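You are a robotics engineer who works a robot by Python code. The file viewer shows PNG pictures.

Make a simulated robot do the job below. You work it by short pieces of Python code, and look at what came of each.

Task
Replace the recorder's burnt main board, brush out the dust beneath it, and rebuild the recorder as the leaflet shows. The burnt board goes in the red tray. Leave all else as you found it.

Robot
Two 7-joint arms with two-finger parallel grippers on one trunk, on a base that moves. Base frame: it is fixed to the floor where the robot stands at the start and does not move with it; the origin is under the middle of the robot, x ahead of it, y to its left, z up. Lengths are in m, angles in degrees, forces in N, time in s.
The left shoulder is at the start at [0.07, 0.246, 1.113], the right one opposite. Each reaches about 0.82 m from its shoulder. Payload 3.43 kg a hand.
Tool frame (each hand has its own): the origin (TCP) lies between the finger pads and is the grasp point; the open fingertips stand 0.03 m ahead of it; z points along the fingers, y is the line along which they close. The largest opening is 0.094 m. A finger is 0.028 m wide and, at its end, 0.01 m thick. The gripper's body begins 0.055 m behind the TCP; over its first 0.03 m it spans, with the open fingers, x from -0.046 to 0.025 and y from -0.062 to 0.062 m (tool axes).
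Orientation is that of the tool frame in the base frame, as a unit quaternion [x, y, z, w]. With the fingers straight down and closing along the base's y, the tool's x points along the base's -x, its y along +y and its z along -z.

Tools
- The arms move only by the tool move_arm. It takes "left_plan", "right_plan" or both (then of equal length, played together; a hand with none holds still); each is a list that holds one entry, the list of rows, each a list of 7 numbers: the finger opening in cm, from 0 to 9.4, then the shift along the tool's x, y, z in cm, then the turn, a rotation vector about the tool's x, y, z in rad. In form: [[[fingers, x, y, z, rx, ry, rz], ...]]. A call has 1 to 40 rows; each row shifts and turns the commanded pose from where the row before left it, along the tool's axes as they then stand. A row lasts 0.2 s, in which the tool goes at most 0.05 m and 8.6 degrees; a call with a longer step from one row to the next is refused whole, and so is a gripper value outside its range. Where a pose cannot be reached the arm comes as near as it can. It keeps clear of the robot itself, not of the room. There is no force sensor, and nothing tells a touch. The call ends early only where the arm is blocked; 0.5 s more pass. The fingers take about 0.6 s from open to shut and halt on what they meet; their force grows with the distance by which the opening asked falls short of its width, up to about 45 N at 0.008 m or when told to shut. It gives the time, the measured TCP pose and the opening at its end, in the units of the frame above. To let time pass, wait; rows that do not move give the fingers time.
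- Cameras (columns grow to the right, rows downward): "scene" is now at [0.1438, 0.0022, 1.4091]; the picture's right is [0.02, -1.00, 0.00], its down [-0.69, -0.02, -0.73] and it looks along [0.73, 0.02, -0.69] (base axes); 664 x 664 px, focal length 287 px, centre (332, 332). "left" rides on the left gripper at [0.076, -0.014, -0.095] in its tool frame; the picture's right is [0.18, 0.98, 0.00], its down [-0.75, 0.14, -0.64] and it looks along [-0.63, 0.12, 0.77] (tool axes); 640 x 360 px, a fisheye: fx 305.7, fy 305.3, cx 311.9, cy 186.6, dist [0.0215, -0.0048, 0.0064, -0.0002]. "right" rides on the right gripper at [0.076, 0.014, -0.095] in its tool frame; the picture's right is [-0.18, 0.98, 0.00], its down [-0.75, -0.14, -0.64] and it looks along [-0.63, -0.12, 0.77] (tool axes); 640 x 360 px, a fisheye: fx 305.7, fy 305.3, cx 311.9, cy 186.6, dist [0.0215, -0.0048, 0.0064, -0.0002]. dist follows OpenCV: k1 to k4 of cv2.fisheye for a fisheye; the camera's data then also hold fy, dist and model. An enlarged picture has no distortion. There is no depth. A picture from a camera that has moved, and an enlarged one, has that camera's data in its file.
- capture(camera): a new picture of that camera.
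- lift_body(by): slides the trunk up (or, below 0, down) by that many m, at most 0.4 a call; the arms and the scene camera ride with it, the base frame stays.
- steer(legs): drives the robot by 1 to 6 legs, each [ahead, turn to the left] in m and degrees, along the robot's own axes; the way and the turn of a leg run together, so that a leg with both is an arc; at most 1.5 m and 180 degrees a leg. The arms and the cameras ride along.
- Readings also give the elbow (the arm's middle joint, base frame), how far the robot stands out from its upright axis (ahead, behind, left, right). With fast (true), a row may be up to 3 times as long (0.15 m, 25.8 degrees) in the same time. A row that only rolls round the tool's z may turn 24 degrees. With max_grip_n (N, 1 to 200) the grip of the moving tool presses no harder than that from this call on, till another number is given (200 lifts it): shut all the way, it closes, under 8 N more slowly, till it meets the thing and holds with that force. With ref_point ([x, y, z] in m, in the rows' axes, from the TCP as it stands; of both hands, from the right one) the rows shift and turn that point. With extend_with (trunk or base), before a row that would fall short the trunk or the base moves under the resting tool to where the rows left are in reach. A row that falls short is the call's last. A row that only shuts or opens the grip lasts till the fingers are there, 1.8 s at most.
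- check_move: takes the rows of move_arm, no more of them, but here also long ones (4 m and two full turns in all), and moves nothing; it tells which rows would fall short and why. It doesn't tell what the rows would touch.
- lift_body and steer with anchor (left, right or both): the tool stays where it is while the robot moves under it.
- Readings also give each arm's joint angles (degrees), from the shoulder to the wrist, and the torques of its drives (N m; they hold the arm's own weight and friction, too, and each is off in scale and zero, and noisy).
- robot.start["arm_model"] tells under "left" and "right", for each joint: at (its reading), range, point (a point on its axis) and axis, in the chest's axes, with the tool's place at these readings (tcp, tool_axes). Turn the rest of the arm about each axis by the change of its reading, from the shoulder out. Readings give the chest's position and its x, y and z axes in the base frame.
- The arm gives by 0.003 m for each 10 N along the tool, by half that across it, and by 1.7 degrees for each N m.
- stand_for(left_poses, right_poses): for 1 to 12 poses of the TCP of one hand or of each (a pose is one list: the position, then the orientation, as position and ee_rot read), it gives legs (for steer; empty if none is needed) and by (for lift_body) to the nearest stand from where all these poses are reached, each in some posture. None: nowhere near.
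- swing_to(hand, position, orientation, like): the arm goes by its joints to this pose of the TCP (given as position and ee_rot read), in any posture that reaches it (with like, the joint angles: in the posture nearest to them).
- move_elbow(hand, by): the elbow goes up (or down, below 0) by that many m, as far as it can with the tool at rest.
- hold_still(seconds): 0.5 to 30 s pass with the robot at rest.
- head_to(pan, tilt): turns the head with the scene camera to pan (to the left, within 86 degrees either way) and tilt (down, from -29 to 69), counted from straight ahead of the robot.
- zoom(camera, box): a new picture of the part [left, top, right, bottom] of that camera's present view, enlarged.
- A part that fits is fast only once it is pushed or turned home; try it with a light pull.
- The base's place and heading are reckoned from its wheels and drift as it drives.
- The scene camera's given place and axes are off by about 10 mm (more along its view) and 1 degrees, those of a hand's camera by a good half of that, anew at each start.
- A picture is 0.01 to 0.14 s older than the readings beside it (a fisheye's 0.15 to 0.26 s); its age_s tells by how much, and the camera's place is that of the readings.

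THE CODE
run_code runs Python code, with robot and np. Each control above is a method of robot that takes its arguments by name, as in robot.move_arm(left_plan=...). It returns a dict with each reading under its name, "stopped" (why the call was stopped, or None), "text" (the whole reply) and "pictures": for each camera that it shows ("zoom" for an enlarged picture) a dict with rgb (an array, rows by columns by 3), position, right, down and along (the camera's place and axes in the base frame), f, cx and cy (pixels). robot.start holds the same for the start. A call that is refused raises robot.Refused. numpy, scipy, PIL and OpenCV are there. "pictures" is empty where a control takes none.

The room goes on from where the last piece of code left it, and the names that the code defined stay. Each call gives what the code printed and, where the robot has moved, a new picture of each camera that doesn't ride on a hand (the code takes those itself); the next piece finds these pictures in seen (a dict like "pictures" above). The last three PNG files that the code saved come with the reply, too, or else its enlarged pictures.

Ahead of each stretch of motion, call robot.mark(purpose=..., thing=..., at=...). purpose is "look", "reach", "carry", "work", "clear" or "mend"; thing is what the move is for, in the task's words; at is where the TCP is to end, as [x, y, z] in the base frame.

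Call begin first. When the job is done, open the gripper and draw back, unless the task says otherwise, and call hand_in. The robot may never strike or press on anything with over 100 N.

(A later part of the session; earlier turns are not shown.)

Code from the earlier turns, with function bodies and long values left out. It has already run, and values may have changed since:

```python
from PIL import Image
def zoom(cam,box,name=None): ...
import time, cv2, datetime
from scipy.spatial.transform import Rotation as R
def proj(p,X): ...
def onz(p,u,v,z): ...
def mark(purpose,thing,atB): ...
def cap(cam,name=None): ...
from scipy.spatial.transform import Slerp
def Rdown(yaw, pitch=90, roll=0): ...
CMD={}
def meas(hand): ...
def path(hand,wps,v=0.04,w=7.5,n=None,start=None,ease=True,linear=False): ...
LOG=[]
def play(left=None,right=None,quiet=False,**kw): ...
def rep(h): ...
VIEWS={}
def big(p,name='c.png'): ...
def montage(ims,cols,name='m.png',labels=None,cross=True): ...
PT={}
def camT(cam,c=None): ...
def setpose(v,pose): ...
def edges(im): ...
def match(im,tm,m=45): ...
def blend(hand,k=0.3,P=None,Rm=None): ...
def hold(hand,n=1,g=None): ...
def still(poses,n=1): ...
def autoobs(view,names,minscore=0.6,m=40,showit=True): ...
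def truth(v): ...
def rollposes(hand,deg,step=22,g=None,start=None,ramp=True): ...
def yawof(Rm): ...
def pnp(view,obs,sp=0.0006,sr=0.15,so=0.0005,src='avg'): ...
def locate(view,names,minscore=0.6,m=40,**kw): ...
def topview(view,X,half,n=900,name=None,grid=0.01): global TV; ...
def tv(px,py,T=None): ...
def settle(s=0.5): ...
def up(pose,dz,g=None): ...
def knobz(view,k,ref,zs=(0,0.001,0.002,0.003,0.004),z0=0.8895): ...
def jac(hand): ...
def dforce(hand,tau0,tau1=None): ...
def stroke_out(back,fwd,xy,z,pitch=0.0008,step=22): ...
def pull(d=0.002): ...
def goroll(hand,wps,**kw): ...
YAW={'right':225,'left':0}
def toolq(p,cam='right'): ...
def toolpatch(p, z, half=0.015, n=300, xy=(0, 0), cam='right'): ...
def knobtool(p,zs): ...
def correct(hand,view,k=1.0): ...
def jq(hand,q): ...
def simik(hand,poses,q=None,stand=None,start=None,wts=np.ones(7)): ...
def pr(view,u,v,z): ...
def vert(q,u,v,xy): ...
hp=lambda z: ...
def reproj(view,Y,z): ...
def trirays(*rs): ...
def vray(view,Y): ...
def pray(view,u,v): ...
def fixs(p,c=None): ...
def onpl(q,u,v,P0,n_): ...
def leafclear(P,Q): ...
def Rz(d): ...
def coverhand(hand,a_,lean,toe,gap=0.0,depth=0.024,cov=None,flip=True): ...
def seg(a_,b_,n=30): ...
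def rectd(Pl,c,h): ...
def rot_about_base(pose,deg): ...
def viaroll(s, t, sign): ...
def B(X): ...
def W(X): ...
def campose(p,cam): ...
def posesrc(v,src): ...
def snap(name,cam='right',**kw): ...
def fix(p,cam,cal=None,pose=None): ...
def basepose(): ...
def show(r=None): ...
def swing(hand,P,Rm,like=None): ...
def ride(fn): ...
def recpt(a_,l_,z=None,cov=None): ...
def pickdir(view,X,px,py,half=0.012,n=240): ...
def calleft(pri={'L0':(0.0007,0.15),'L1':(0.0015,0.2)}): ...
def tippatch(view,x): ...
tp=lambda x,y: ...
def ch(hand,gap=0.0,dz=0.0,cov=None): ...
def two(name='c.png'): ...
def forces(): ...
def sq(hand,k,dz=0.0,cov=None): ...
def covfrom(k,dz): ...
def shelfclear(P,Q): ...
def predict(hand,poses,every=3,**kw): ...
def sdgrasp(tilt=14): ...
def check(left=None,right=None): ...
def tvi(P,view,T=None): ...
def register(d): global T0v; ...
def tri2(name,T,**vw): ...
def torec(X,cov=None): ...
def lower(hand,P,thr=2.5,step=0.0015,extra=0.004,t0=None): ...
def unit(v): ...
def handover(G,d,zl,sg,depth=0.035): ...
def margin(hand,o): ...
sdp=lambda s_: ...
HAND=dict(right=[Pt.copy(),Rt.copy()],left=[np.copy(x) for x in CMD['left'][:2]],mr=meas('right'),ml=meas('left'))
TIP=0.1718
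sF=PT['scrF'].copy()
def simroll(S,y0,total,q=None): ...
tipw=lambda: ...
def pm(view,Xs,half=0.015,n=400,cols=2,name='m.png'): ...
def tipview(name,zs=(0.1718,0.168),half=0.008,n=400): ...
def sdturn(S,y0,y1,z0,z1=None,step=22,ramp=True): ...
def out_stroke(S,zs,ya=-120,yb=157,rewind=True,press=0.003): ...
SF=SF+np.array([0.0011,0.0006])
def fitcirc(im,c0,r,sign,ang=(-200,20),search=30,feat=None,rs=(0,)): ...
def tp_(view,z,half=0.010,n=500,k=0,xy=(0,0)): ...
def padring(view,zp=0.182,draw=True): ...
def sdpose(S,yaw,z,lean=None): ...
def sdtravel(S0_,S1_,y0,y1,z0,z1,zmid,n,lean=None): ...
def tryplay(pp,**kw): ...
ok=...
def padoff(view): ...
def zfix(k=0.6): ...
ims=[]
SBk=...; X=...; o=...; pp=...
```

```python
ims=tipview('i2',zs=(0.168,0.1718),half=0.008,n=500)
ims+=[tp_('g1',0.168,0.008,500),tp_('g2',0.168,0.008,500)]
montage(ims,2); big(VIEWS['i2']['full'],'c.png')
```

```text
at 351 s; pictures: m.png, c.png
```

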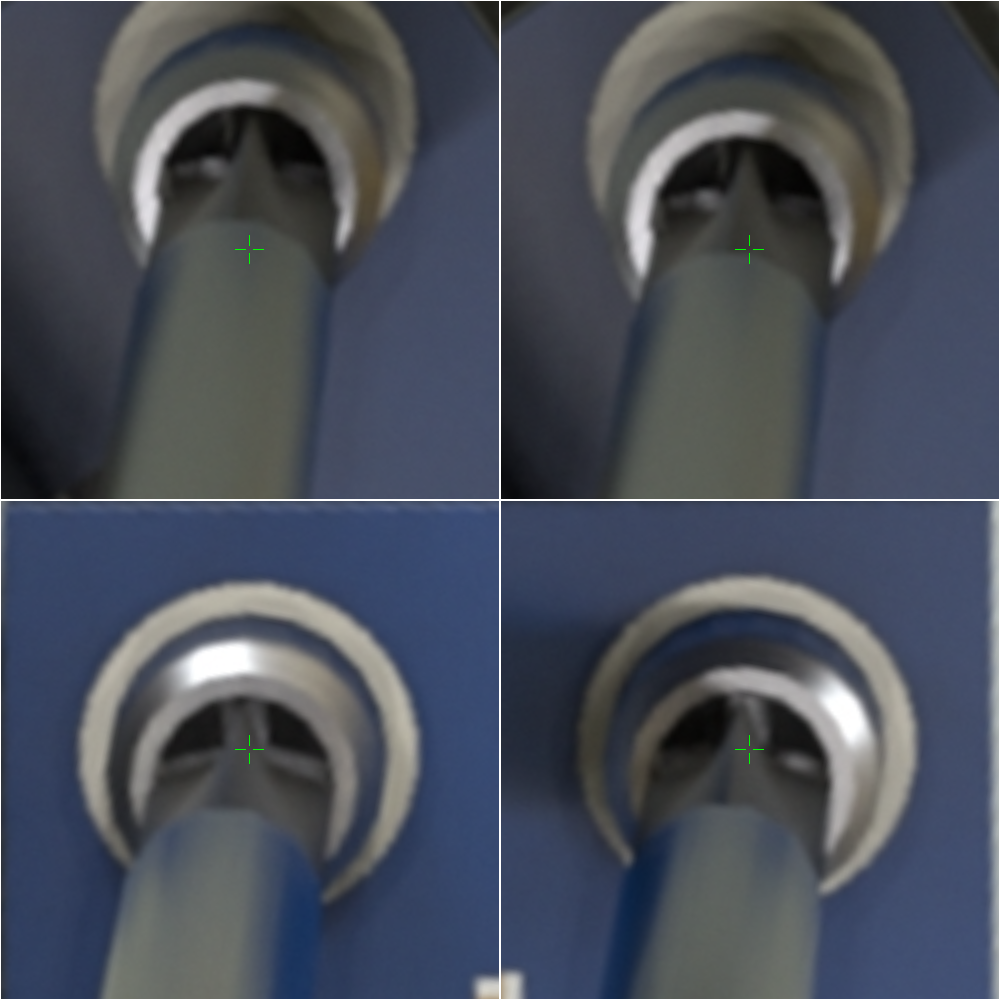

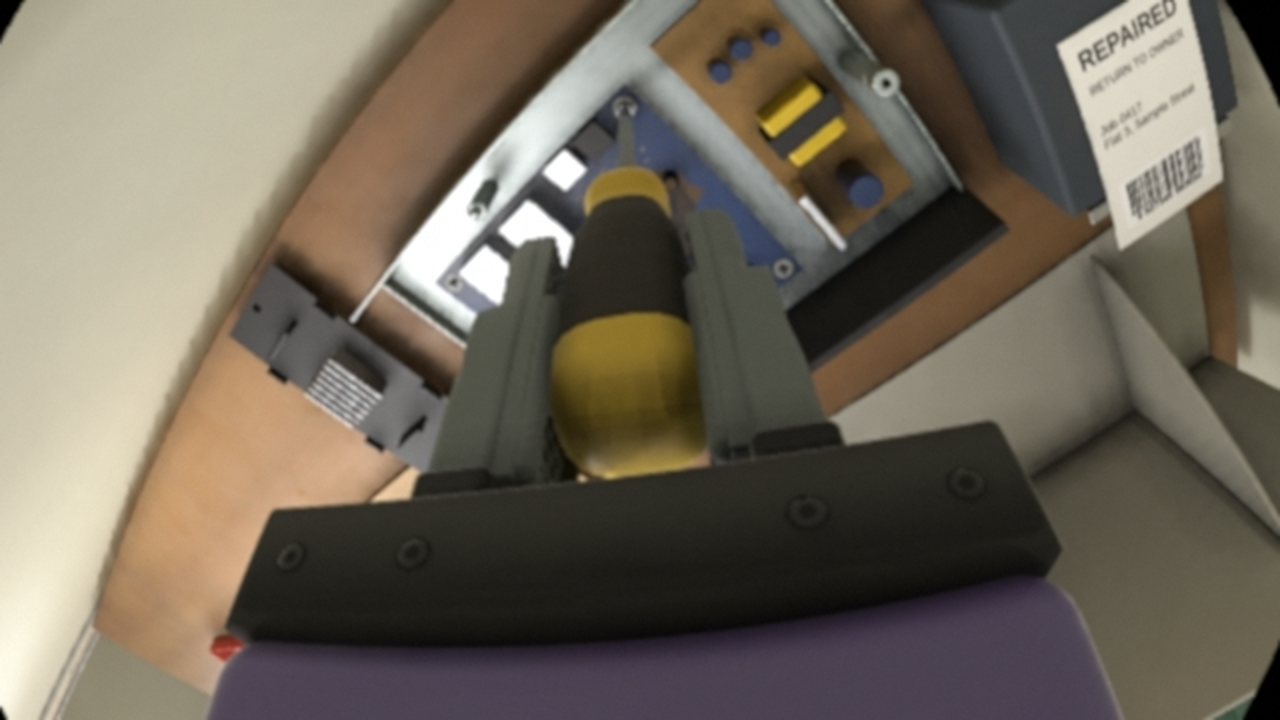

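```python
TO=np.array([0.0019,-0.00013,TIP]); LEAN=0.0
H1=PT['h1'][:2].copy(); H2_=PT['h2'][:2].copy(); print(H1,H2_)
c=CMD['right']
def sdw(S,yaw,z,lean=0): return sdpose(S,yaw,z,lean)
wps=[(c[0]+np.array([0,0,0.014]),c[1],0.0),sdw((0.945,-0.505),135,1.044,1.5),sdw((0.872,-0.435),110,1.045),sdw((0.850,-0.33),85,1.045),sdw(H2_,70,1.036)]
pp=path('right',wps,v=0.022,w=7)
for P,Rm,g in pp: print(np.round(P+Rm@TO,3),end=' ')
o=predict('right',pp,4)
mark('carry','rear-right board screw',pp[-1][0])
if tryplay(pp):
    YAW['right']=70
    settle()
    X=CMD['right'][0]+CMD['right'][1][:,2]*TIP
    snap('j0','right',at=[X,PT['h1'],PT['h2']],h=25)
    montage([tp_('j0',z,0.012,500) for z in (0.168,CMD['right'][0][2]-0.842)],2); big(VIEWS['j0']['full'],'c.png')
```

```text
[ 0.8364 -0.2941] [ 0.8357 -0.2591]
[ 0.968 -0.528  0.858] [ 0.961 -0.522  0.868] [ 0.947 -0.507  0.872] [ 0.932 -0.494  0.873] [ 0.914 -0.48   0.873] [ 0.896 -0.465  0.873] [ 0.881 -0.449  0.873] [ 0.871 -0.432  0.873] [ 0.865 -0.414  0.873] [ 0.861 -0.393  0.873] [ 0.857 -0.372  0.873] [ 0.854 -0.351  0.873] [ 0.85  -0.33   0.873] [ 0.846 -0.31   0.872] [ 0.842 -0.289  0.87 ] [ 0.838 -0.269  0.866] [ 0.836 -0.259  0.864] 0 [ 152.   52. -107.   66.   69.  -87. -152.] elbow [ 0.657 -0.385  1.288] wrist [ 0.953 -0.527  1.22 ] leaf 0.194 shelf 0.129 err 0.0
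4 [ 144.   39. -101.   83.   70.  -85. -131.] elbow [ 0.617 -0.332  1.318] wrist [ 0.907 -0.478  1.235] leaf 0.208 shelf 0.118 err 0.0
8 [ 137.   27.  -94.   95.   73.  -83. -108.] elbow [ 0.57  -0.281  1.329] wrist [ 0.865 -0.412  1.235] leaf 0.2 shelf 0.114 err 0.0
12 [132.  19. -87.  95.  75. -85. -79.] elbow [ 0.536 -0.248  1.323] wrist [ 0.85  -0.328  1.235] leaf 0.202 shelf 0.116 err 0.0
16 [127.  14. -81.  93.  78. -86. -55.] elbow [ 0.513 -0.225  1.311] wrist [ 0.836 -0.257  1.226] leaf 0.213 shelf 0.129 err 0.0
right t 354.6 P [ 0.8355 -0.2568  1.0342] err mm [-0.8  0.5 -1.8] deg [-0.08 -0.08 -0.23] w 0.0294 
   q [127.7, 13.6, -80.5, 93.7, 77.7, -85.5, -55.2] tau [9.36, -8.04, -6.57, -4.6, 0.09, 0.12, -0.02] elbow [ 0.5136 -0.2254  1.3105]
at 355 s; pictures: scene, m.png, c.png
```

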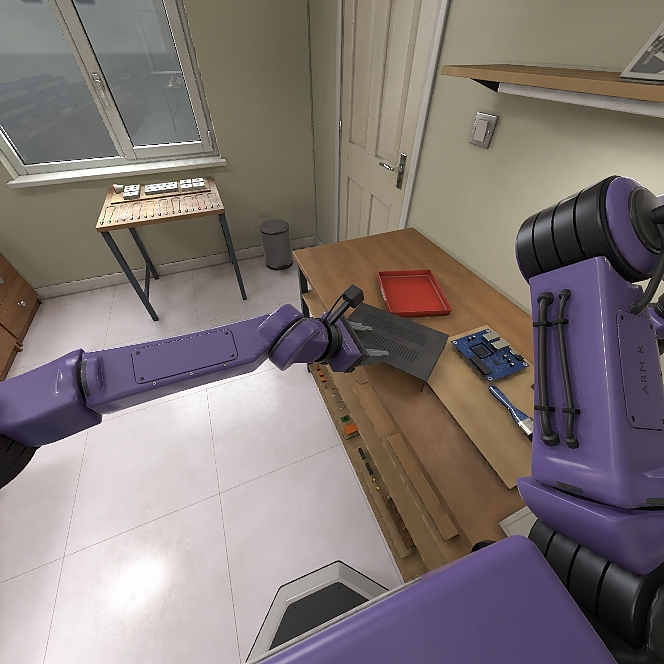

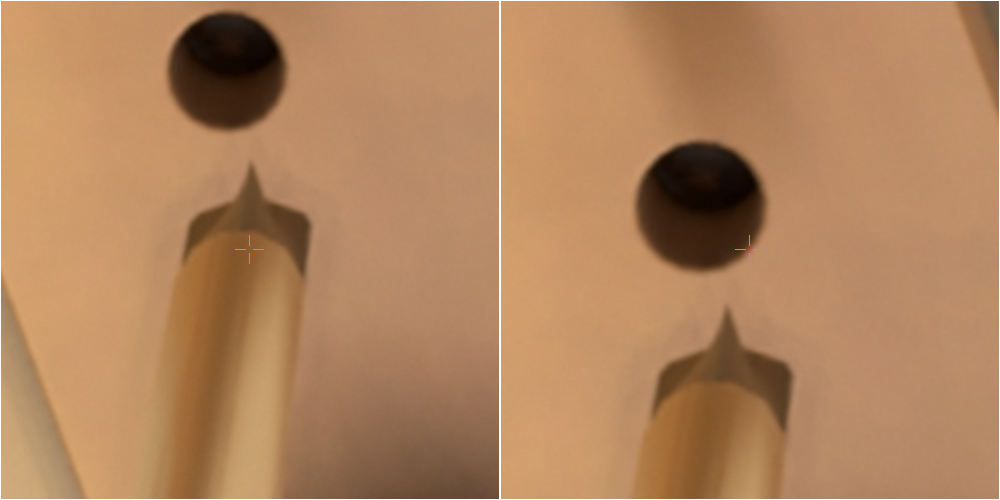

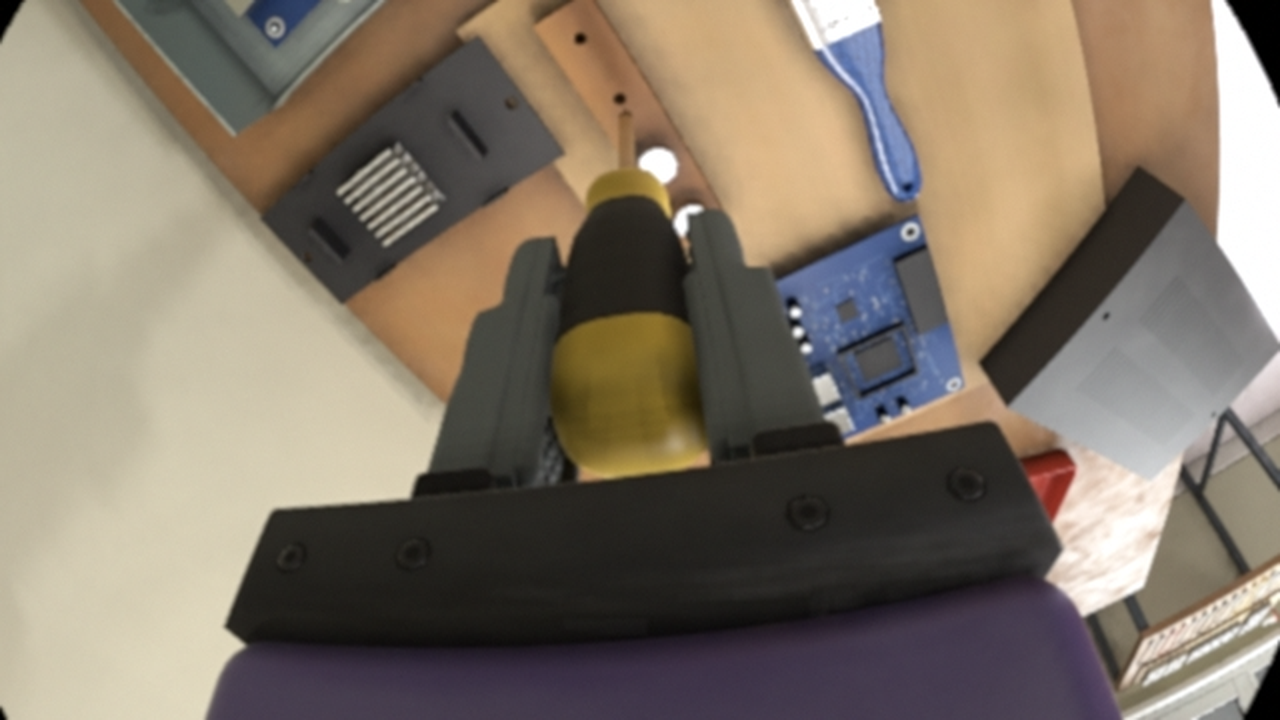

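```python
a0=VIEWS['g0']['full']['rgb']; a1=VIEWS['g8']['full']['rgb']; a2=VIEWS['j0']['full']['rgb']
ims=[cv2.resize(a[30:260,250:380],None,fx=4,fy=4,interpolation=cv2.INTER_CUBIC) for a in (a0,a1,a2)]
montage(ims,3,'a.png',cross=False)
pL_=cap('left'); big(pL_,'b.png')
qL=fix(pL_,'left')
X=CMD['right'][0]+CMD['right'][1][:,2]*TIP
print(proj(qL,X))
```

```text
Traceback (most recent call last):
  File "code122", line 6, in <module>
    qL=fix(pL_,'left')
  File "code58", line 25, in fix
    return _fix(p,cam,cal,pose)
  File "code26", line 9, in fix
    P,Rm=pose if pose is not None else p['_pose'];t,A=camT(cam,cal);q['position']=P+Rm@t;q['right'],q['down'],q['along']=(Rm@A).T;return q
                                       ~^^^^^^^^^
KeyError: '_pose'
at 355 s; pictures: a.png, b.png
```

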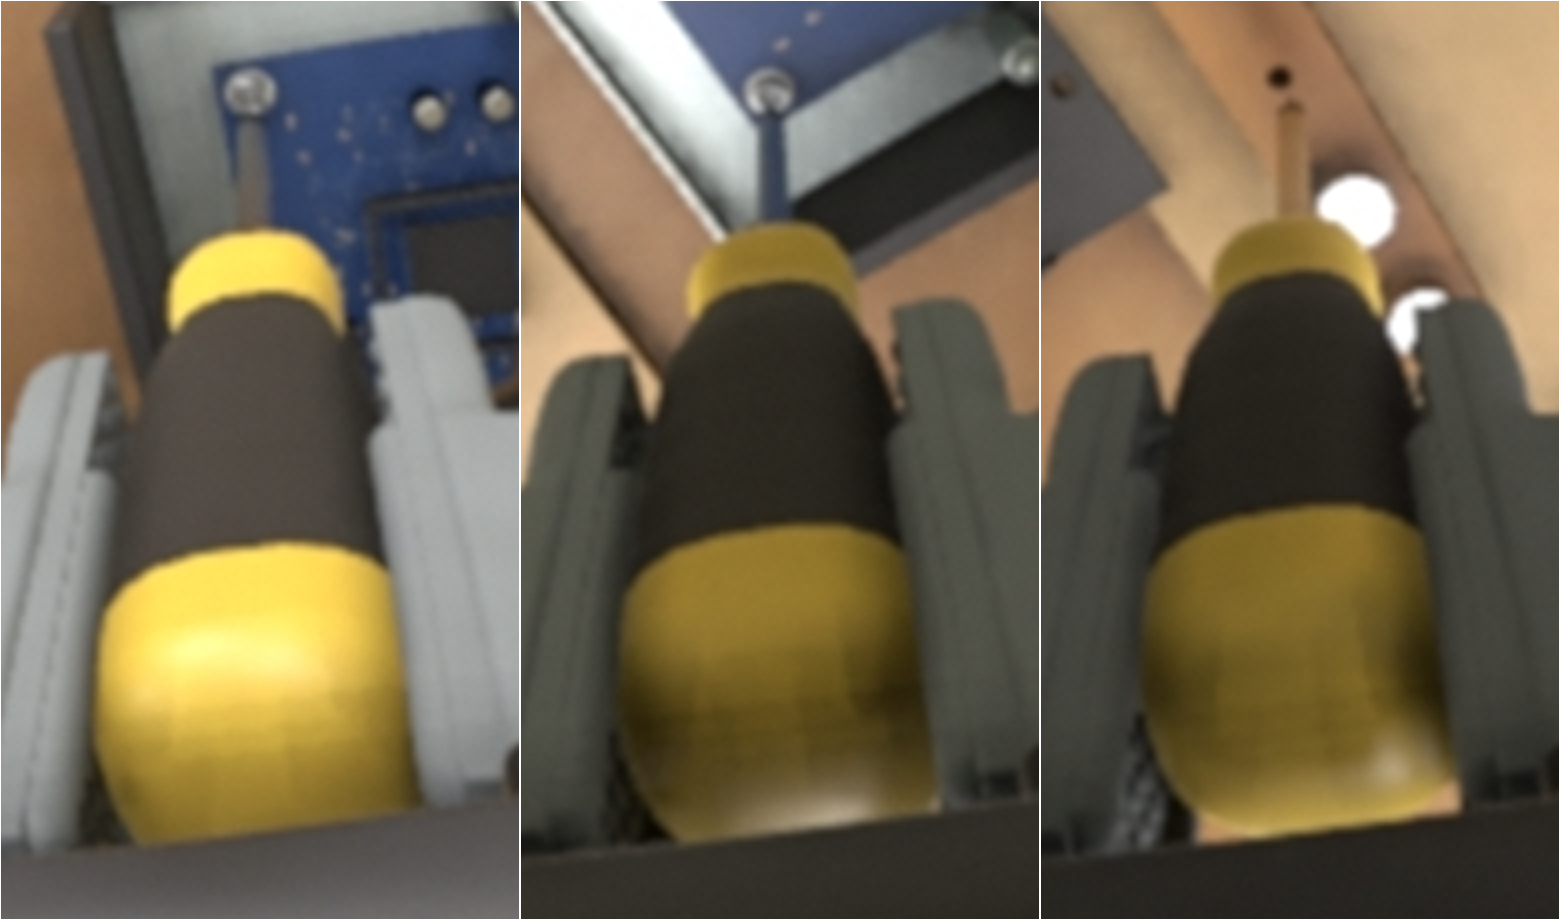

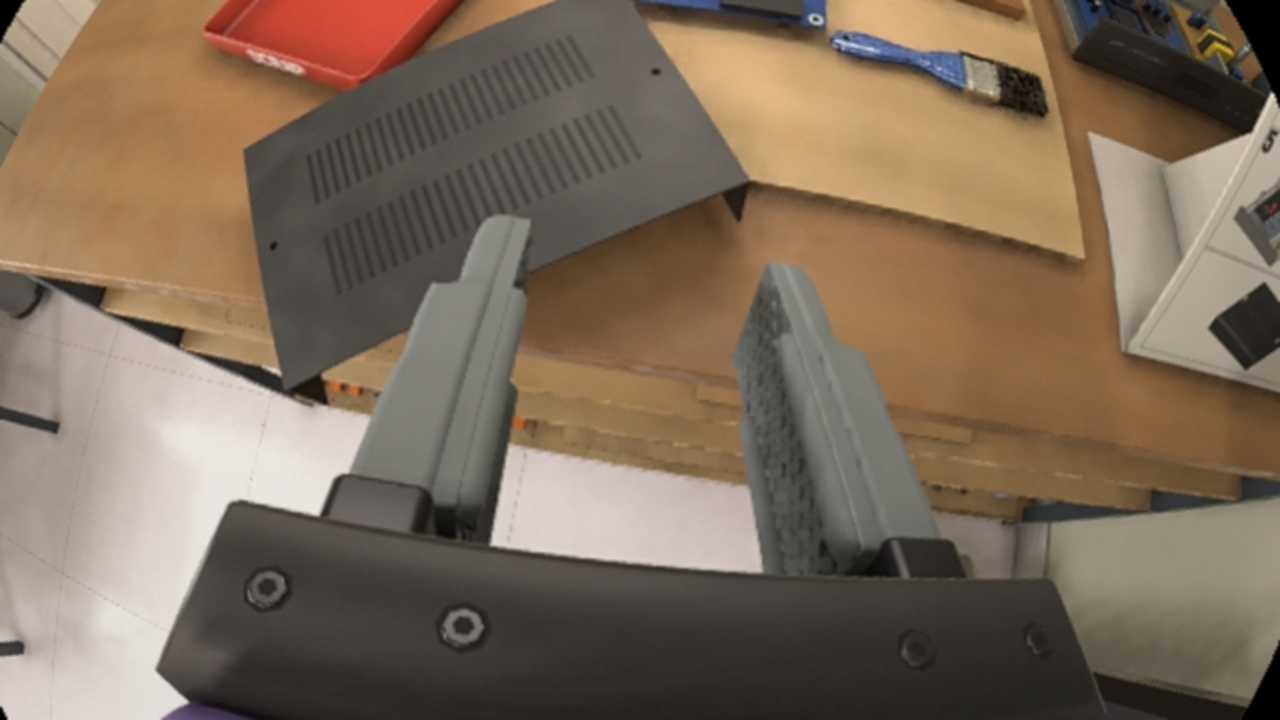

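```python
snap('j0L','left',tiles=False) if False else None
pL_['_pose']=meas('left')[:2]
qL=fix(pL_,'left')
uv=np.array(proj(qL,np.array([0.9677,-0.5265,0.841]))).ravel(); print(uv, np.array(proj(qL,sF)).ravel())
try:
    z_=zoom('left',[555,0,625,70]); Image.fromarray(z_['rgb']).resize((900,900)).save('a.png')
except Exception as e: print(e)
def widths(view,zp,rows):
    im=tp_(view,zp,0.010,500).astype(float)
    return im
print(len(VIEWS['t0']['tiles']),len(VIEWS['g0']['tiles']))
snap('j1','right',at=[CMD['right'][0]+CMD['right'][1][:,2]*z for z in (TIP,0.075,0.0)],h=35)
def besttool(view,X,half,n,z):
    V=VIEWS[view]; bst=None
    for t in V['tiles']+[V['full']]:
        q=toolq(t,'right'); uv=np.array(proj(q,np.array(X))).ravel(); H,W_=t['rgb'].shape[:2]
        m=min(uv[0],uv[1],W_-uv[0],H-uv[1])/t['f']
        if m>0 and (bst is None or (t['f']>400)*1+m>bst[0]): bst=((t['f']>400)*1+m,t)
    o=toolpatch(bst[1],z,half,n,(X[0],X[1])); return o[0] if isinstance(o,tuple) else o
ims=[besttool(v,[0.0,0,0.075],0.02,500,0.075) for v in ('t0','j1')]+[besttool(v,[0.0,0,0.168],0.008,500,0.168) for v in ('t0','j1')]
montage(ims,2)
```

```text
[581.2143  -2.8017] [549.3659  16.7048]
1 4
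at 355 s; pictures: a.png, m.png
```

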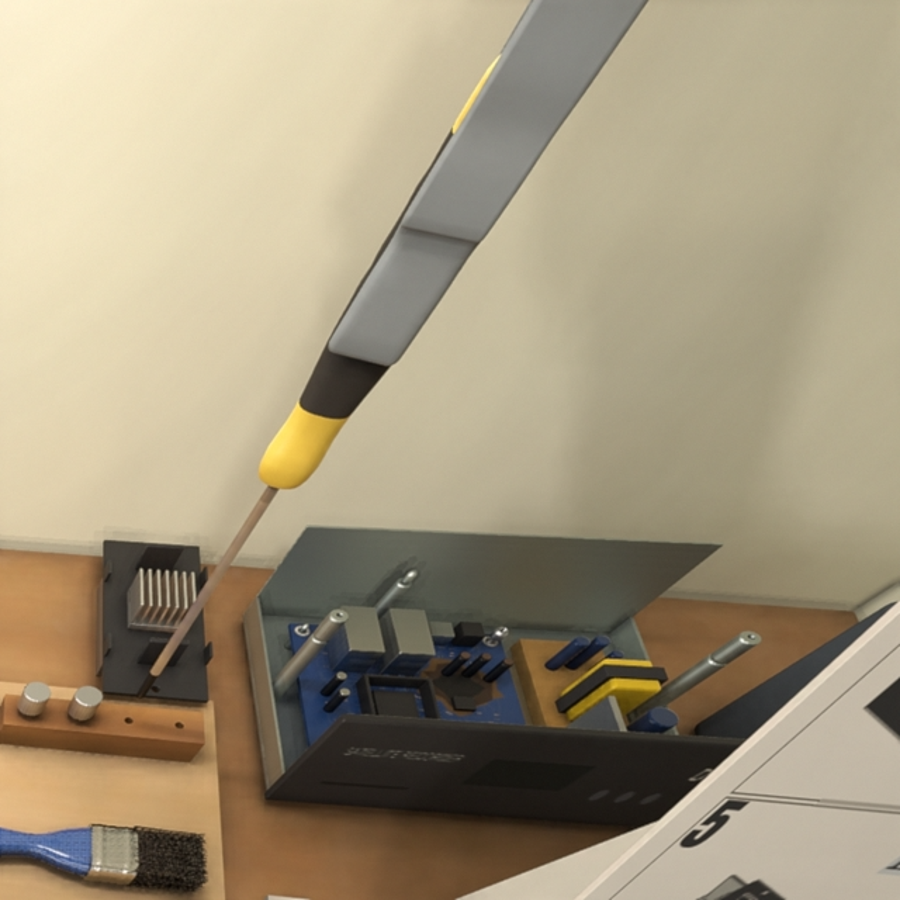

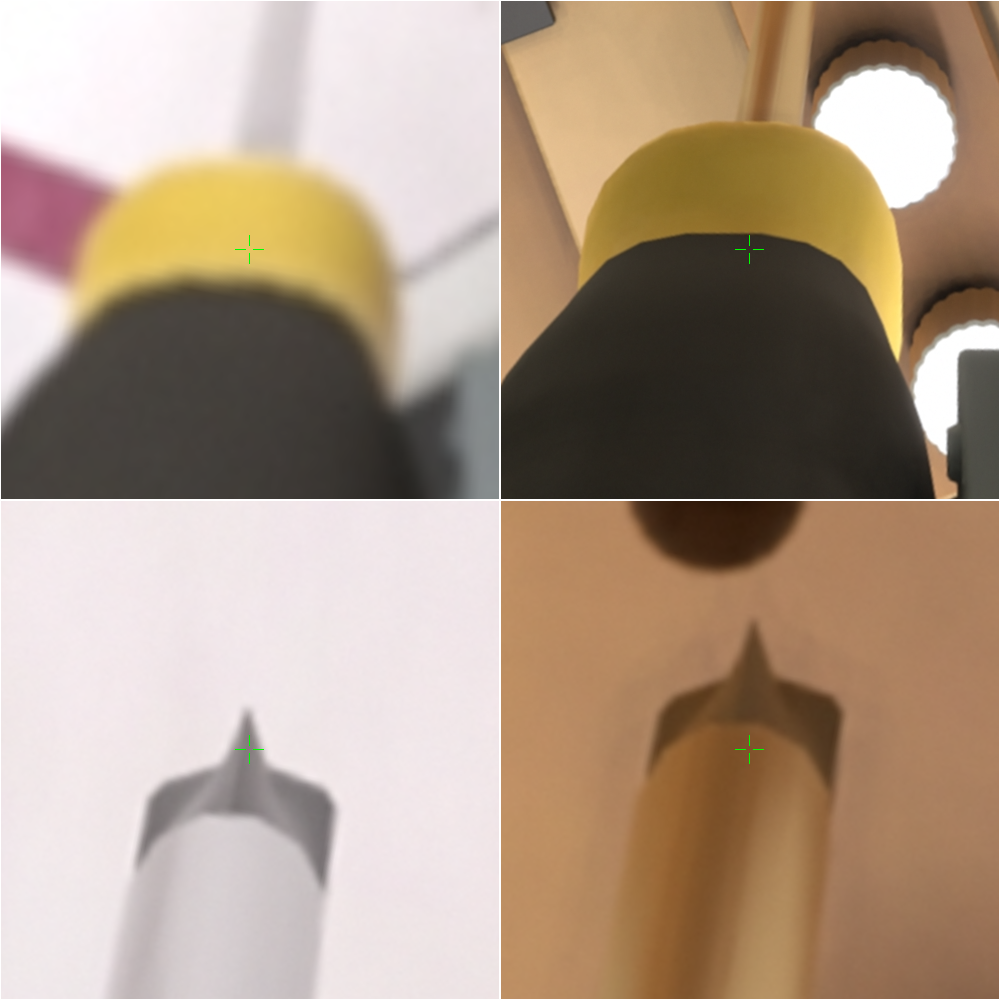

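```python
z_['_pose']=meas('left')[:2]; zq=fix(z_,'left')
print(z_['rgb'].shape,z_['f'],z_['cx'],z_['cy'])
X=CMD['right'][0]+CMD['right'][1][:,2]*TIP
print(proj(qL,X), np.array(proj(zq,X))*900/640, np.array(proj(zq,PT['h2']))*900/640,np.array(proj(zq,PT['h1']))*900/640)
ims=[]; ZL={}
for nm,box in [('a',[470,0,510,40]),('b',[560,0,590,30]),('c',[566,0,586,20])]:
    try:
        t=zoom('left',box); t['_pose']=meas('left')[:2]; ZL[nm]=t; ims.append(cv2.resize(t['rgb'],(640,640))); print(nm,t['f'],t['rgb'].shape)
    except Exception as e: print(e)
montage(ims,3,cross=False)
```

```text
(640, 640, 3) 391.8 -200.4 840.1
[489.2708 -18.1831] [147.7177 684.8275] [128.4589 719.878 ] [179.3117 724.445 ]
a 2387.5 (640, 640, 3)
b 1862.8 (640, 640, 3)
c 2387.5 (640, 640, 3)
at 355 s; pictures: m.png
```

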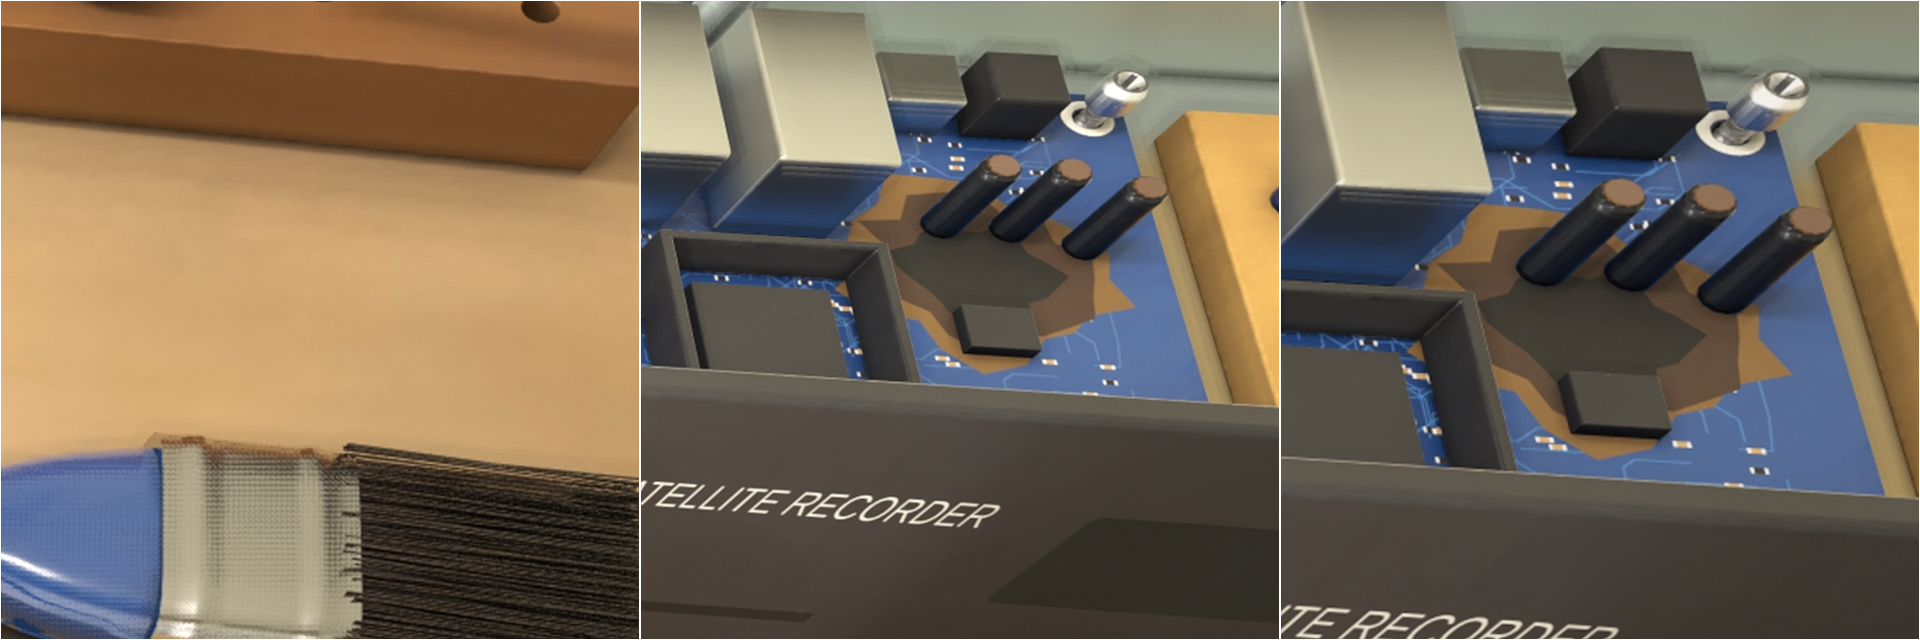

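```python
print(HAND)
Pr_,Rr_=HAND['right'][:2]; Pl_,Rl_=HAND['left'][:2]
print('left TCP in right tool',np.round(Rr_.T@(Pl_-Pr_),4)); print(np.round(Rr_.T@Rl_,3))
# tip from the left camera: the point of the tool's axis nearest to its ray
Pm,Rm_=meas('right')[:2]
bst=min(((np.linalg.norm(np.array(proj(zq,Pm+Rm_@np.array([0.0004,0,z]))).ravel()*900/640-np.array([139.5,695.5])),z) for z in np.arange(0.165,0.185,0.0002)))
print(bst)
Image.fromarray(z_['rgb'][460:530,70:140]).resize((700,700),Image.BICUBIC).save('a.png')
for z in (0.1718,0.1758,0.178): print((np.array(proj(zq,Pm+Rm_@np.array([0.0004,0,z]))).ravel()-np.array([70,460])+0.5)*10)
print((np.array(proj(zq,PT['h2'])).ravel()-np.array([70,460])+0.5)*10)
print([ (l[0] if isinstance(l,(list,tuple)) else l) for l in LOG[-3:]] if len(LOG) else None)
```

```text
{'right': [array([ 0.4946, -0.046 ,  1.0413]), array([[-0.0774,  0.8047, -0.5886],
       [ 0.9805,  0.1684,  0.1013],
       [ 0.1806, -0.5693, -0.802 ]])], 'left': [array([ 0.4396, -0.0443,  1.0047]), array([[ 0.597 ,  0.0774,  0.7985],
       [-0.0995, -0.9805,  0.1695],
       [ 0.796 , -0.1806, -0.5777]])], 'mr': (array([ 0.4952, -0.0447,  1.0406]), array([[-0.0741,  0.8045, -0.5893],
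       [ 0.981 ,  0.1651,  0.1021],
       [ 0.1794, -0.5706, -0.8014]])), 'ml': (array([ 0.4387, -0.044 ,  1.0086]), array([[ 0.5923,  0.0811,  0.8016],
       [-0.0986, -0.9801,  0.172 ],
       [ 0.7997, -0.1809, -0.5726]]))}
left TCP in right tool [-0.0007 -0.0231  0.0619]
[[-0.   -1.   -0.  ]
 [ 0.01 -0.    1.  ]
 [-1.    0.    0.01]]
(np.float64(1.3636064235034664), np.float64(0.17620000000000033))
[337.8814 304.8871]
[308.5465 350.644 ]
[292.6633 375.4187]
[218.4857 524.1321]
None
at 355 s; pictures: a.png
```

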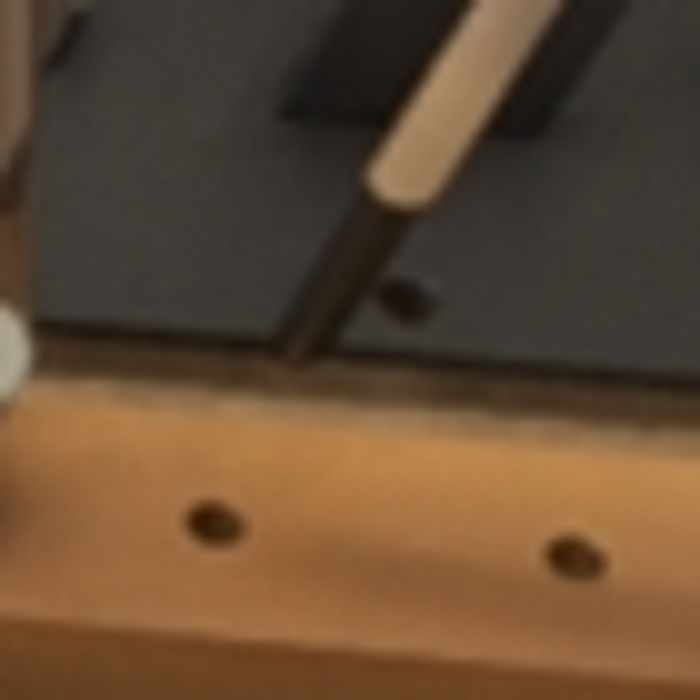

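```python
q=toolq(VIEWS['j0']['full'],'right')
def onx(q,u,v,x):
    o=np.array(q['position']); 
    a=np.array(onz(q,u,v,0.1)); d=a-o
    return o+d*(x-o[0])/d[0]
for nm,(u_,v_) in dict(tip_in=(688,212),tip_out=(726,211),o1=(742,245),step_in=(746,266),step_out=(770,267),o2=(800,345),base_out=(826,420),base_in=(708,455),in1=(690,275)).items():
    print(nm,np.round(onx(q,u_/2,v_/2,0.014)*1000,1))
zc_=fix(ZL['c'],'left')
def zat(q,u,v,xy):
    zs=np.arange(0.825,0.86,0.0001); e=[np.linalg.norm(np.array(proj(q,np.array([xy[0],xy[1],z]))).ravel()-np.array([u,v])) for z in zs]; i=int(np.argmin(e)); return round(zs[i],4),round(e[i],1)
pad=np.array(onz(zc_,1730-1280,132,0.834)); print('pad',pad)
print('top',zat(zc_,1786-1280,84,pad),'head bottom',zat(zc_,1756-1280,112,pad))
T=topview('g0',recpt(0.05,-0.03,0.842),0.04,n=800,name='a.png',grid=0.01)
for nm,(u_,v_,u2,v2) in dict(conn_fl=(1625-1280,103,1602-1280,150),conn_fr=(1706-1280,110,1668-1280,157)).items():
    b=np.array(onz(zc_,u2,v2,0.834)); print(nm,np.round(torec(b-pad+np.array([0.9677,-0.5265,0.834])),4),zat(zc_,u_,v_,b))
```

```text
tip_in [14.  16.1 29.6]
tip_out [14.  24.7 27.2]
o1 [14.  25.5 10.3]
step_in [14.  24.9  1.8]
step_out [14.  29.4  0.2]
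o2 [ 14.   29.4 -24.5]
base_out [ 14.   29.3 -41.7]
base_in [ 14.   12.2 -44.9]
in1 [14.  13.9  1.5]
pad [ 0.9662 -0.5256  0.834 ]
top (np.float64(0.8411), np.float64(2.2)) head bottom (np.float64(0.8372), np.float64(2.7))
conn_fl [ 0.0509 -0.0094  0.834 ] (np.float64(0.8388), np.float64(18.4))
conn_fr [ 0.05   -0.0198  0.834 ] (np.float64(0.8398), np.float64(8.8))
at 355 s; pictures: a.png
```

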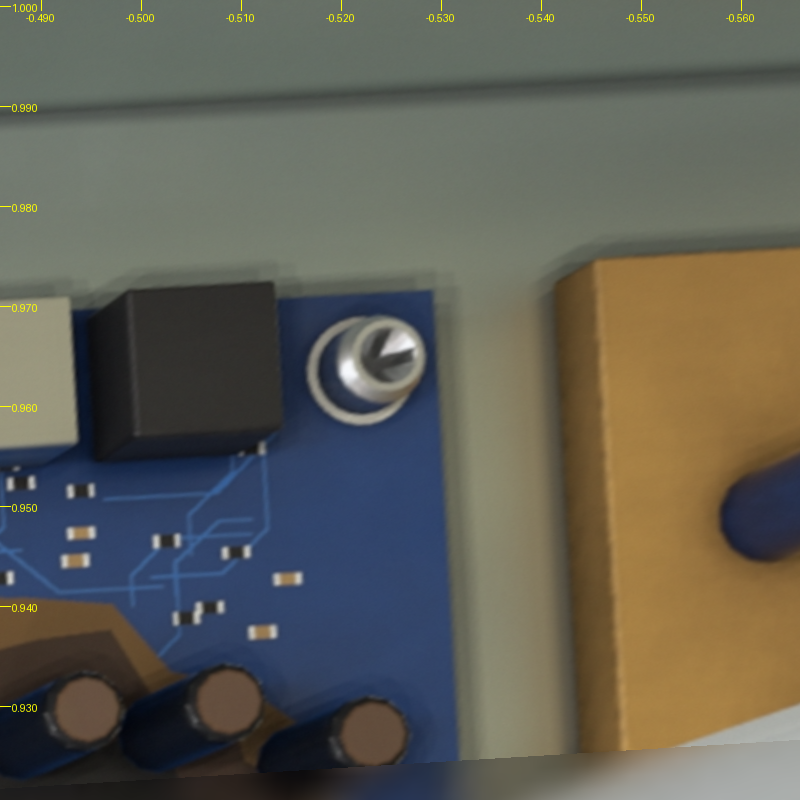

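```python
blend('right',0.4)
TIPN=0.1768
Pr2=Pr_-Rr_[:,2]*(TIPN-TIP)
Rmid=Slerp([0,1],R.from_matrix([Rdown(-50),Rr_]))(0.55).as_matrix()
wps=[(np.array([0.79,-0.232,1.066]),Rdown(38),0.0),(np.array([0.68,-0.165,1.085]),Rdown(-35),0.0),(np.array([0.585,-0.095,1.078]),Rmid,0.0),(Pr2,Rr_,0.0)]
pp=path('right',wps,v=0.04,w=8.0)
print(len(pp))
for P,Rm,g in pp: print(np.round(P+Rm[:,2]*TIPN,3),end=' ')
o=predict('right',pp,3)
check(right=pp)
```

```text
22
[ 0.83  -0.254  0.863] [ 0.819 -0.248  0.872] [ 0.808 -0.242  0.88 ] [ 0.797 -0.236  0.887] [ 0.785 -0.229  0.891] [ 0.774 -0.223  0.894] [ 0.763 -0.217  0.897] [ 0.753 -0.21   0.9  ] [ 0.742 -0.204  0.902] [ 0.731 -0.197  0.904] [ 0.719 -0.19   0.906] [ 0.706 -0.182  0.907] [ 0.693 -0.173  0.908] [ 0.677 -0.164  0.908] [ 0.648 -0.155  0.908] [ 0.617 -0.141  0.909] [ 0.584 -0.125  0.91 ] [ 0.55  -0.107  0.911] [ 0.512 -0.087  0.913] [ 0.466 -0.065  0.911] [ 0.418 -0.041  0.906] [ 0.393 -0.029  0.904] 0 [128.  12. -81.  94.  78. -86. -51.] elbow [ 0.506 -0.224  1.313] wrist [ 0.83  -0.254  1.23 ] leaf 0.216 shelf 0.127 err 0.0
3 [129.   4. -82.  99.  79. -90. -24.] elbow [ 0.468 -0.217  1.321] wrist [ 0.797 -0.236  1.253] leaf 0.233 shelf 0.121 err 0.0
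6 [128.  -3. -81. 103.  80. -92.   3.] elbow [ 0.433 -0.212  1.323] wrist [ 0.763 -0.217  1.264] leaf 0.244 shelf 0.134 err 0.0
9 [128.  -9. -80. 106.  82. -94.  31.] elbow [ 0.399 -0.21   1.322] wrist [ 0.731 -0.197  1.271] leaf 0.257 shelf 0.147 err 0.0
12 [128. -17. -79. 109.  84. -95.  59.] elbow [ 0.362 -0.212  1.318] wrist [ 0.693 -0.173  1.275] leaf 0.274 shelf 0.173 err 0.0001
15 [ 131.  -18.  -72.  106.   86. -105.   93.] elbow [ 0.354 -0.22   1.326] wrist [ 0.674 -0.135  1.271] leaf 0.277 shelf 0.19 err 0.0
18 [ 136.  -17.  -60.  103.   94. -112.  125.] elbow [ 0.356 -0.232  1.34 ] wrist [ 0.649 -0.094  1.253] leaf 0.277 shelf 0.221 err 0.0
21 [ 138.  -16.  -46.  105.  104. -110.  142.] elbow [ 0.358 -0.234  1.343] wrist [ 0.609 -0.066  1.198] leaf 0.277 shelf 0.286 err 0.0
every row is in reach
at 355 s; pictures: scene
```

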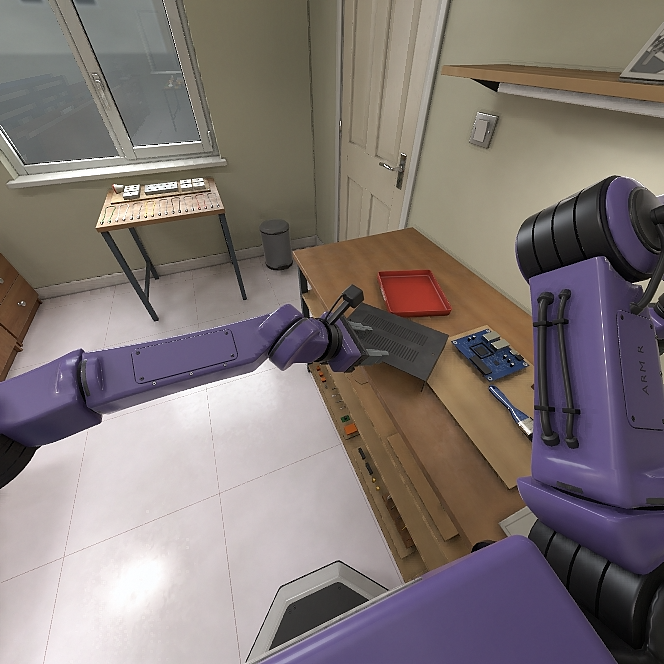

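```python
pl=path('left',[(Pl_,Rl_,5.0)],n=5)
pl=[tuple(CMD['left'])]*(len(pp)-2)+pl
mark('carry','screwdriver',Pr2)
play(left=pl,right=pp)
settle()
snap('u0L','left',at=[CMD['right'][0]+CMD['right'][1][:,2]*z for z in (TIPN,0.067)],h=35)
big(VIEWS['u0L']['full'],'c.png')
Pm,Rm_=meas('right')[:2]; Pn,Rn=meas('left')[:2]
print('left in right',np.round(Rm_.T@(Pn-Pm),4)); print(np.round(Rm_.T@Rn,3))
Pm,Rm_=HAND['mr']; Pn,Rn=HAND['ml']; print('before',np.round(Rm_.T@(Pn-Pm),4))
```

```text
left t 360.6 P [ 0.4423 -0.0431  1.0079] err mm [2.7 1.2 3.2] deg [ 0.18  0.18 -0.08] w 0.0502 
   q [92.1, -1.1, 82.9, 81.9, 73.2, 33.5, -7.4] tau [16.24, 0.55, 10.51, 0.93, -0.23, -0.69, 0.31] elbow [-0.0412 -0.1347  1.1529]
right t 360.6 P [ 0.4971 -0.0447  1.0434] err mm [-0.5  1.8 -1.9] deg [-0.07 -0.13  0.24] w 0.0294 
   q [142.3, -10.8, -40.7, 104.6, 94.5, -102.3, 140.7] tau [12.71, -2.75, -4.05, -5.31, 0.48, -0.2, -0.05] elbow [ 0.3784 -0.2483  1.3648]
left in right [-0.0007 -0.0238  0.061 ]
[[-0.001 -1.     0.007]
 [ 0.009  0.007  1.   ]
 [-1.     0.001  0.009]]
before [-0.0008 -0.0271  0.059 ]
at 361 s; pictures: scene, c.png
```

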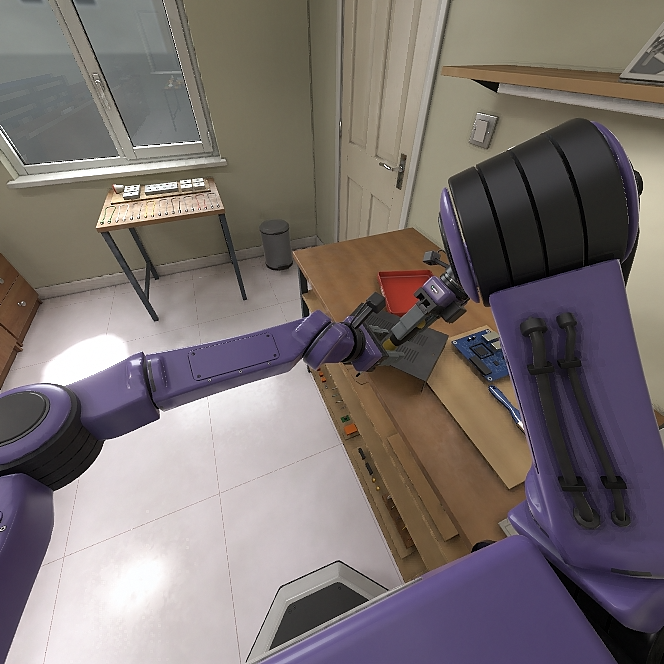

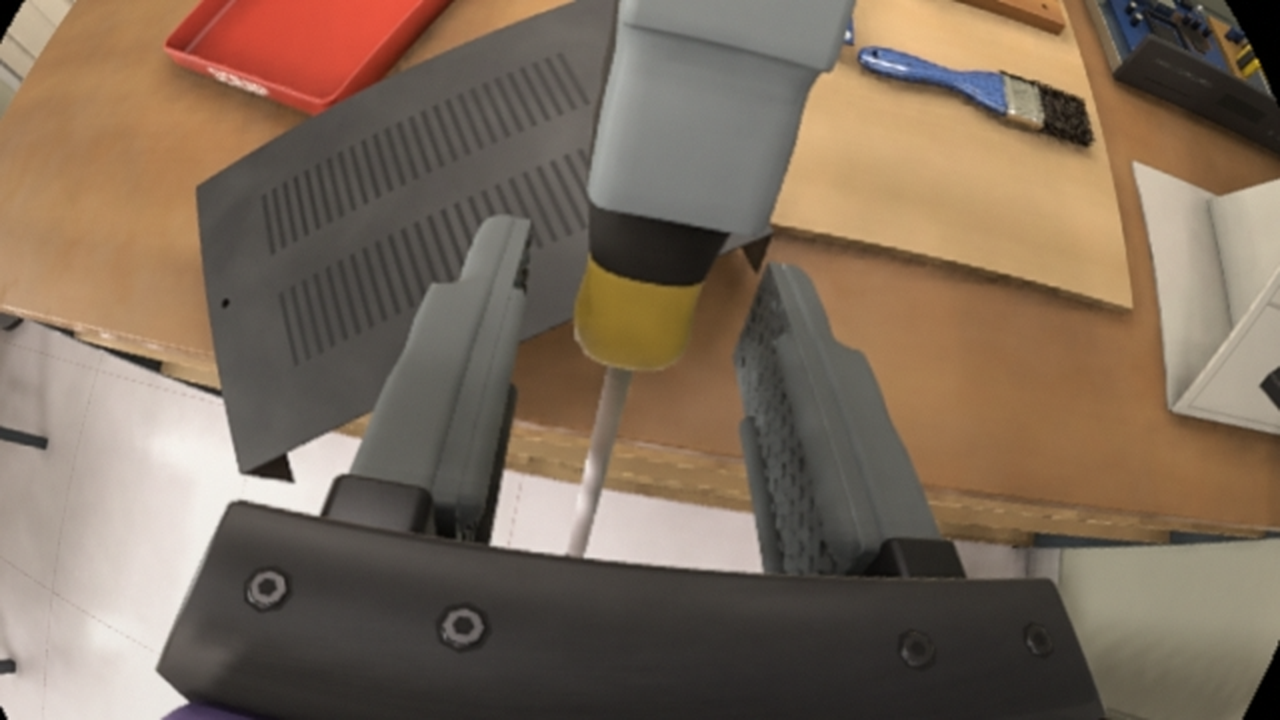

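```python
def tpl(view,z,half,n,xy=(0,0)):
    o=toolpatch(VIEWS[view]['full'],z,half,n,xy,'left'); return o[0] if isinstance(o,tuple) else o
montage([tpl(v,0.024,0.05,500) for v in ('L4','s0L','u0L')],3)
```

```text
at 361 s; pictures: m.png
```

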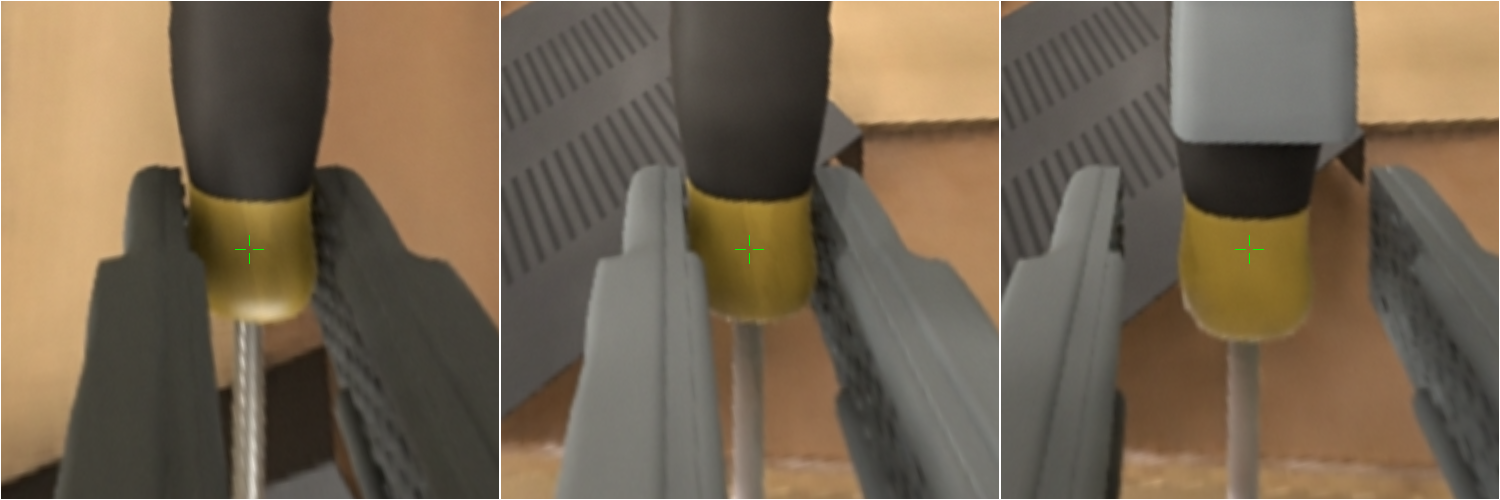

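```python
c=CMD['left']
Pn_=c[0]+c[1]@np.array([-0.0015,-0.0007,0])
mark('reach','screwdriver',Pn_)
play(left=[(Pn_,c[1],3.6),(Pn_,c[1],0.0)],max_grip_n=200)
settle(); rep('left'); rep('right')
HAND2={'left':[x.copy() if hasattr(x,'copy') else x for x in CMD['left']],'right':[x.copy() if hasattr(x,'copy') else x for x in CMD['right']],'ml':meas('left')[:2],'mr':meas('right')[:2]}
c=CMD['right']
Pf=np.array([0.8398,-0.3993,0.905])
Rm1=Slerp([0,1],R.from_matrix([c[1],Rdown(-40)]))([0.15,0.75]).as_matrix()
pre_=[(c[0],c[1],4.6),(c[0],c[1],4.6)]
wps=[(c[0]+c[1]@np.array([-0.012,0,-0.04]),c[1],4.6),(c[0]+c[1]@np.array([-0.05,0.02,-0.075]),Rm1[0],4.6),(np.array([0.70,-0.19,1.06]),Rm1[1],3.5),(np.array([0.815,-0.33,0.985]),Rdown(-5),2.2),(Pf,Rdown(3.2),1.8)]
pp=pre_+path('right',wps,v=0.04,w=8.0)
for P,Rm,g in pp: print(np.round(P,3),end=' ')
o=predict('right',pp+[(Pf-np.array([0,0,0.04]),Rdown(3.2),1.8)],2)
```

```text
left t 362.0 P [ 0.4397 -0.0425  1.008 ] err mm [1.  1.  4.3] deg [ 0.28  0.19 -0.03] w 0.0252 
   q [92.1, -0.9, 82.8, 81.9, 73.3, 33.4, -7.6] tau [16.68, 0.67, 10.19, 0.72, -0.24, -0.4, 0.3] elbow [-0.0398 -0.1367  1.1549]
left t 362.5 P [ 0.4397 -0.0425  1.008 ] err mm [1.  1.  4.3] deg [ 0.28  0.19 -0.03] w 0.0252 
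   q [92.1, -0.9, 82.8, 81.9, 73.3, 33.4, -7.6] tau [16.09, 1.15, 10.0, 0.81, -0.2, -0.4, 0.32] elbow [-0.0398 -0.1367  1.1549]
right t 362.5 P [ 0.4967 -0.0445  1.0432] err mm [-0.9  2.  -2.1] deg [ 0.02 -0.19  0.27] w 0.0294 
   q [142.3, -10.9, -40.6, 104.6, 94.5, -102.3, 140.7] tau [13.33, -3.03, -4.91, -5.65, 0.44, -0.11, 0.0] elbow [ 0.3784 -0.2483  1.3648]
[ 0.498 -0.047  1.045] [ 0.498 -0.047  1.045] [ 0.508 -0.052  1.062] [ 0.532 -0.071  1.079] [ 0.56  -0.098  1.085] [ 0.59  -0.12   1.083] [ 0.624 -0.14   1.079] [ 0.657 -0.16   1.072] [ 0.687 -0.179  1.064] [ 0.712 -0.201  1.056] [ 0.734 -0.223  1.047] [ 0.756 -0.246  1.037] [ 0.775 -0.269  1.025] [ 0.793 -0.292  1.011] [ 0.807 -0.315  0.996] [ 0.819 -0.339  0.977] [ 0.829 -0.363  0.952] [ 0.837 -0.387  0.921] [ 0.84  -0.399  0.905] 0 [ 142.  -11.  -41.  105.   94. -102.  140.] elbow [ 0.38  -0.247  1.363] wrist [ 0.609 -0.066  1.198] leaf 0.279 shelf 0.286 err 0.0
2 [ 144.  -10.  -42.  104.   93. -105.  142.] elbow [ 0.385 -0.254  1.37 ] wrist [ 0.62  -0.072  1.214] leaf 0.279 shelf 0.267 err 0.0
4 [ 147.   -9.  -50.  105.   87. -109.  134.] elbow [ 0.392 -0.265  1.38 ] wrist [ 0.659 -0.109  1.247] leaf 0.279 shelf 0.217 err 0.0
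6 [ 143.   -8.  -60.  105.   79. -105.  113.] elbow [ 0.399 -0.252  1.37 ] wrist [ 0.695 -0.141  1.255] leaf 0.279 shelf 0.184 err 0.0
8 [138.  -6. -68. 106.  74. -96.  89.] elbow [ 0.414 -0.237  1.356] wrist [ 0.726 -0.176  1.25 ] leaf 0.257 shelf 0.167 err 0.0
10 [136.  -0. -73. 106.  71. -88.  64.] elbow [ 0.442 -0.234  1.35 ] wrist [ 0.758 -0.218  1.236] leaf 0.224 shelf 0.16 err 0.0
12 [135.   7. -76. 106.  68. -80.  39.] elbow [ 0.48  -0.238  1.345] wrist [ 0.788 -0.264  1.214] leaf 0.192 shelf 0.158 err 0.0
14 [136.  15. -78. 106.  67. -71.  13.] elbow [ 0.518 -0.251  1.339] wrist [ 0.81  -0.314  1.186] leaf 0.16 shelf 0.173 err 0.0
16 [136.  25. -79. 105.  67. -63.  -6.] elbow [ 0.563 -0.269  1.325] wrist [ 0.829 -0.363  1.142] leaf 0.131 shelf 0.195 err 0.0001
18 [136.  34. -78. 103.  68. -57. -18.] elbow [ 0.601 -0.288  1.303] wrist [ 0.84  -0.399  1.095] leaf 0.108 shelf 0.208 err 0.0
19 [133.  39. -73. 101.  68. -51. -21.] elbow [ 0.618 -0.292  1.284] wrist [ 0.84  -0.399  1.055] leaf 0.088 shelf 0.219 err 0.0
at 363 s; pictures: scene
```

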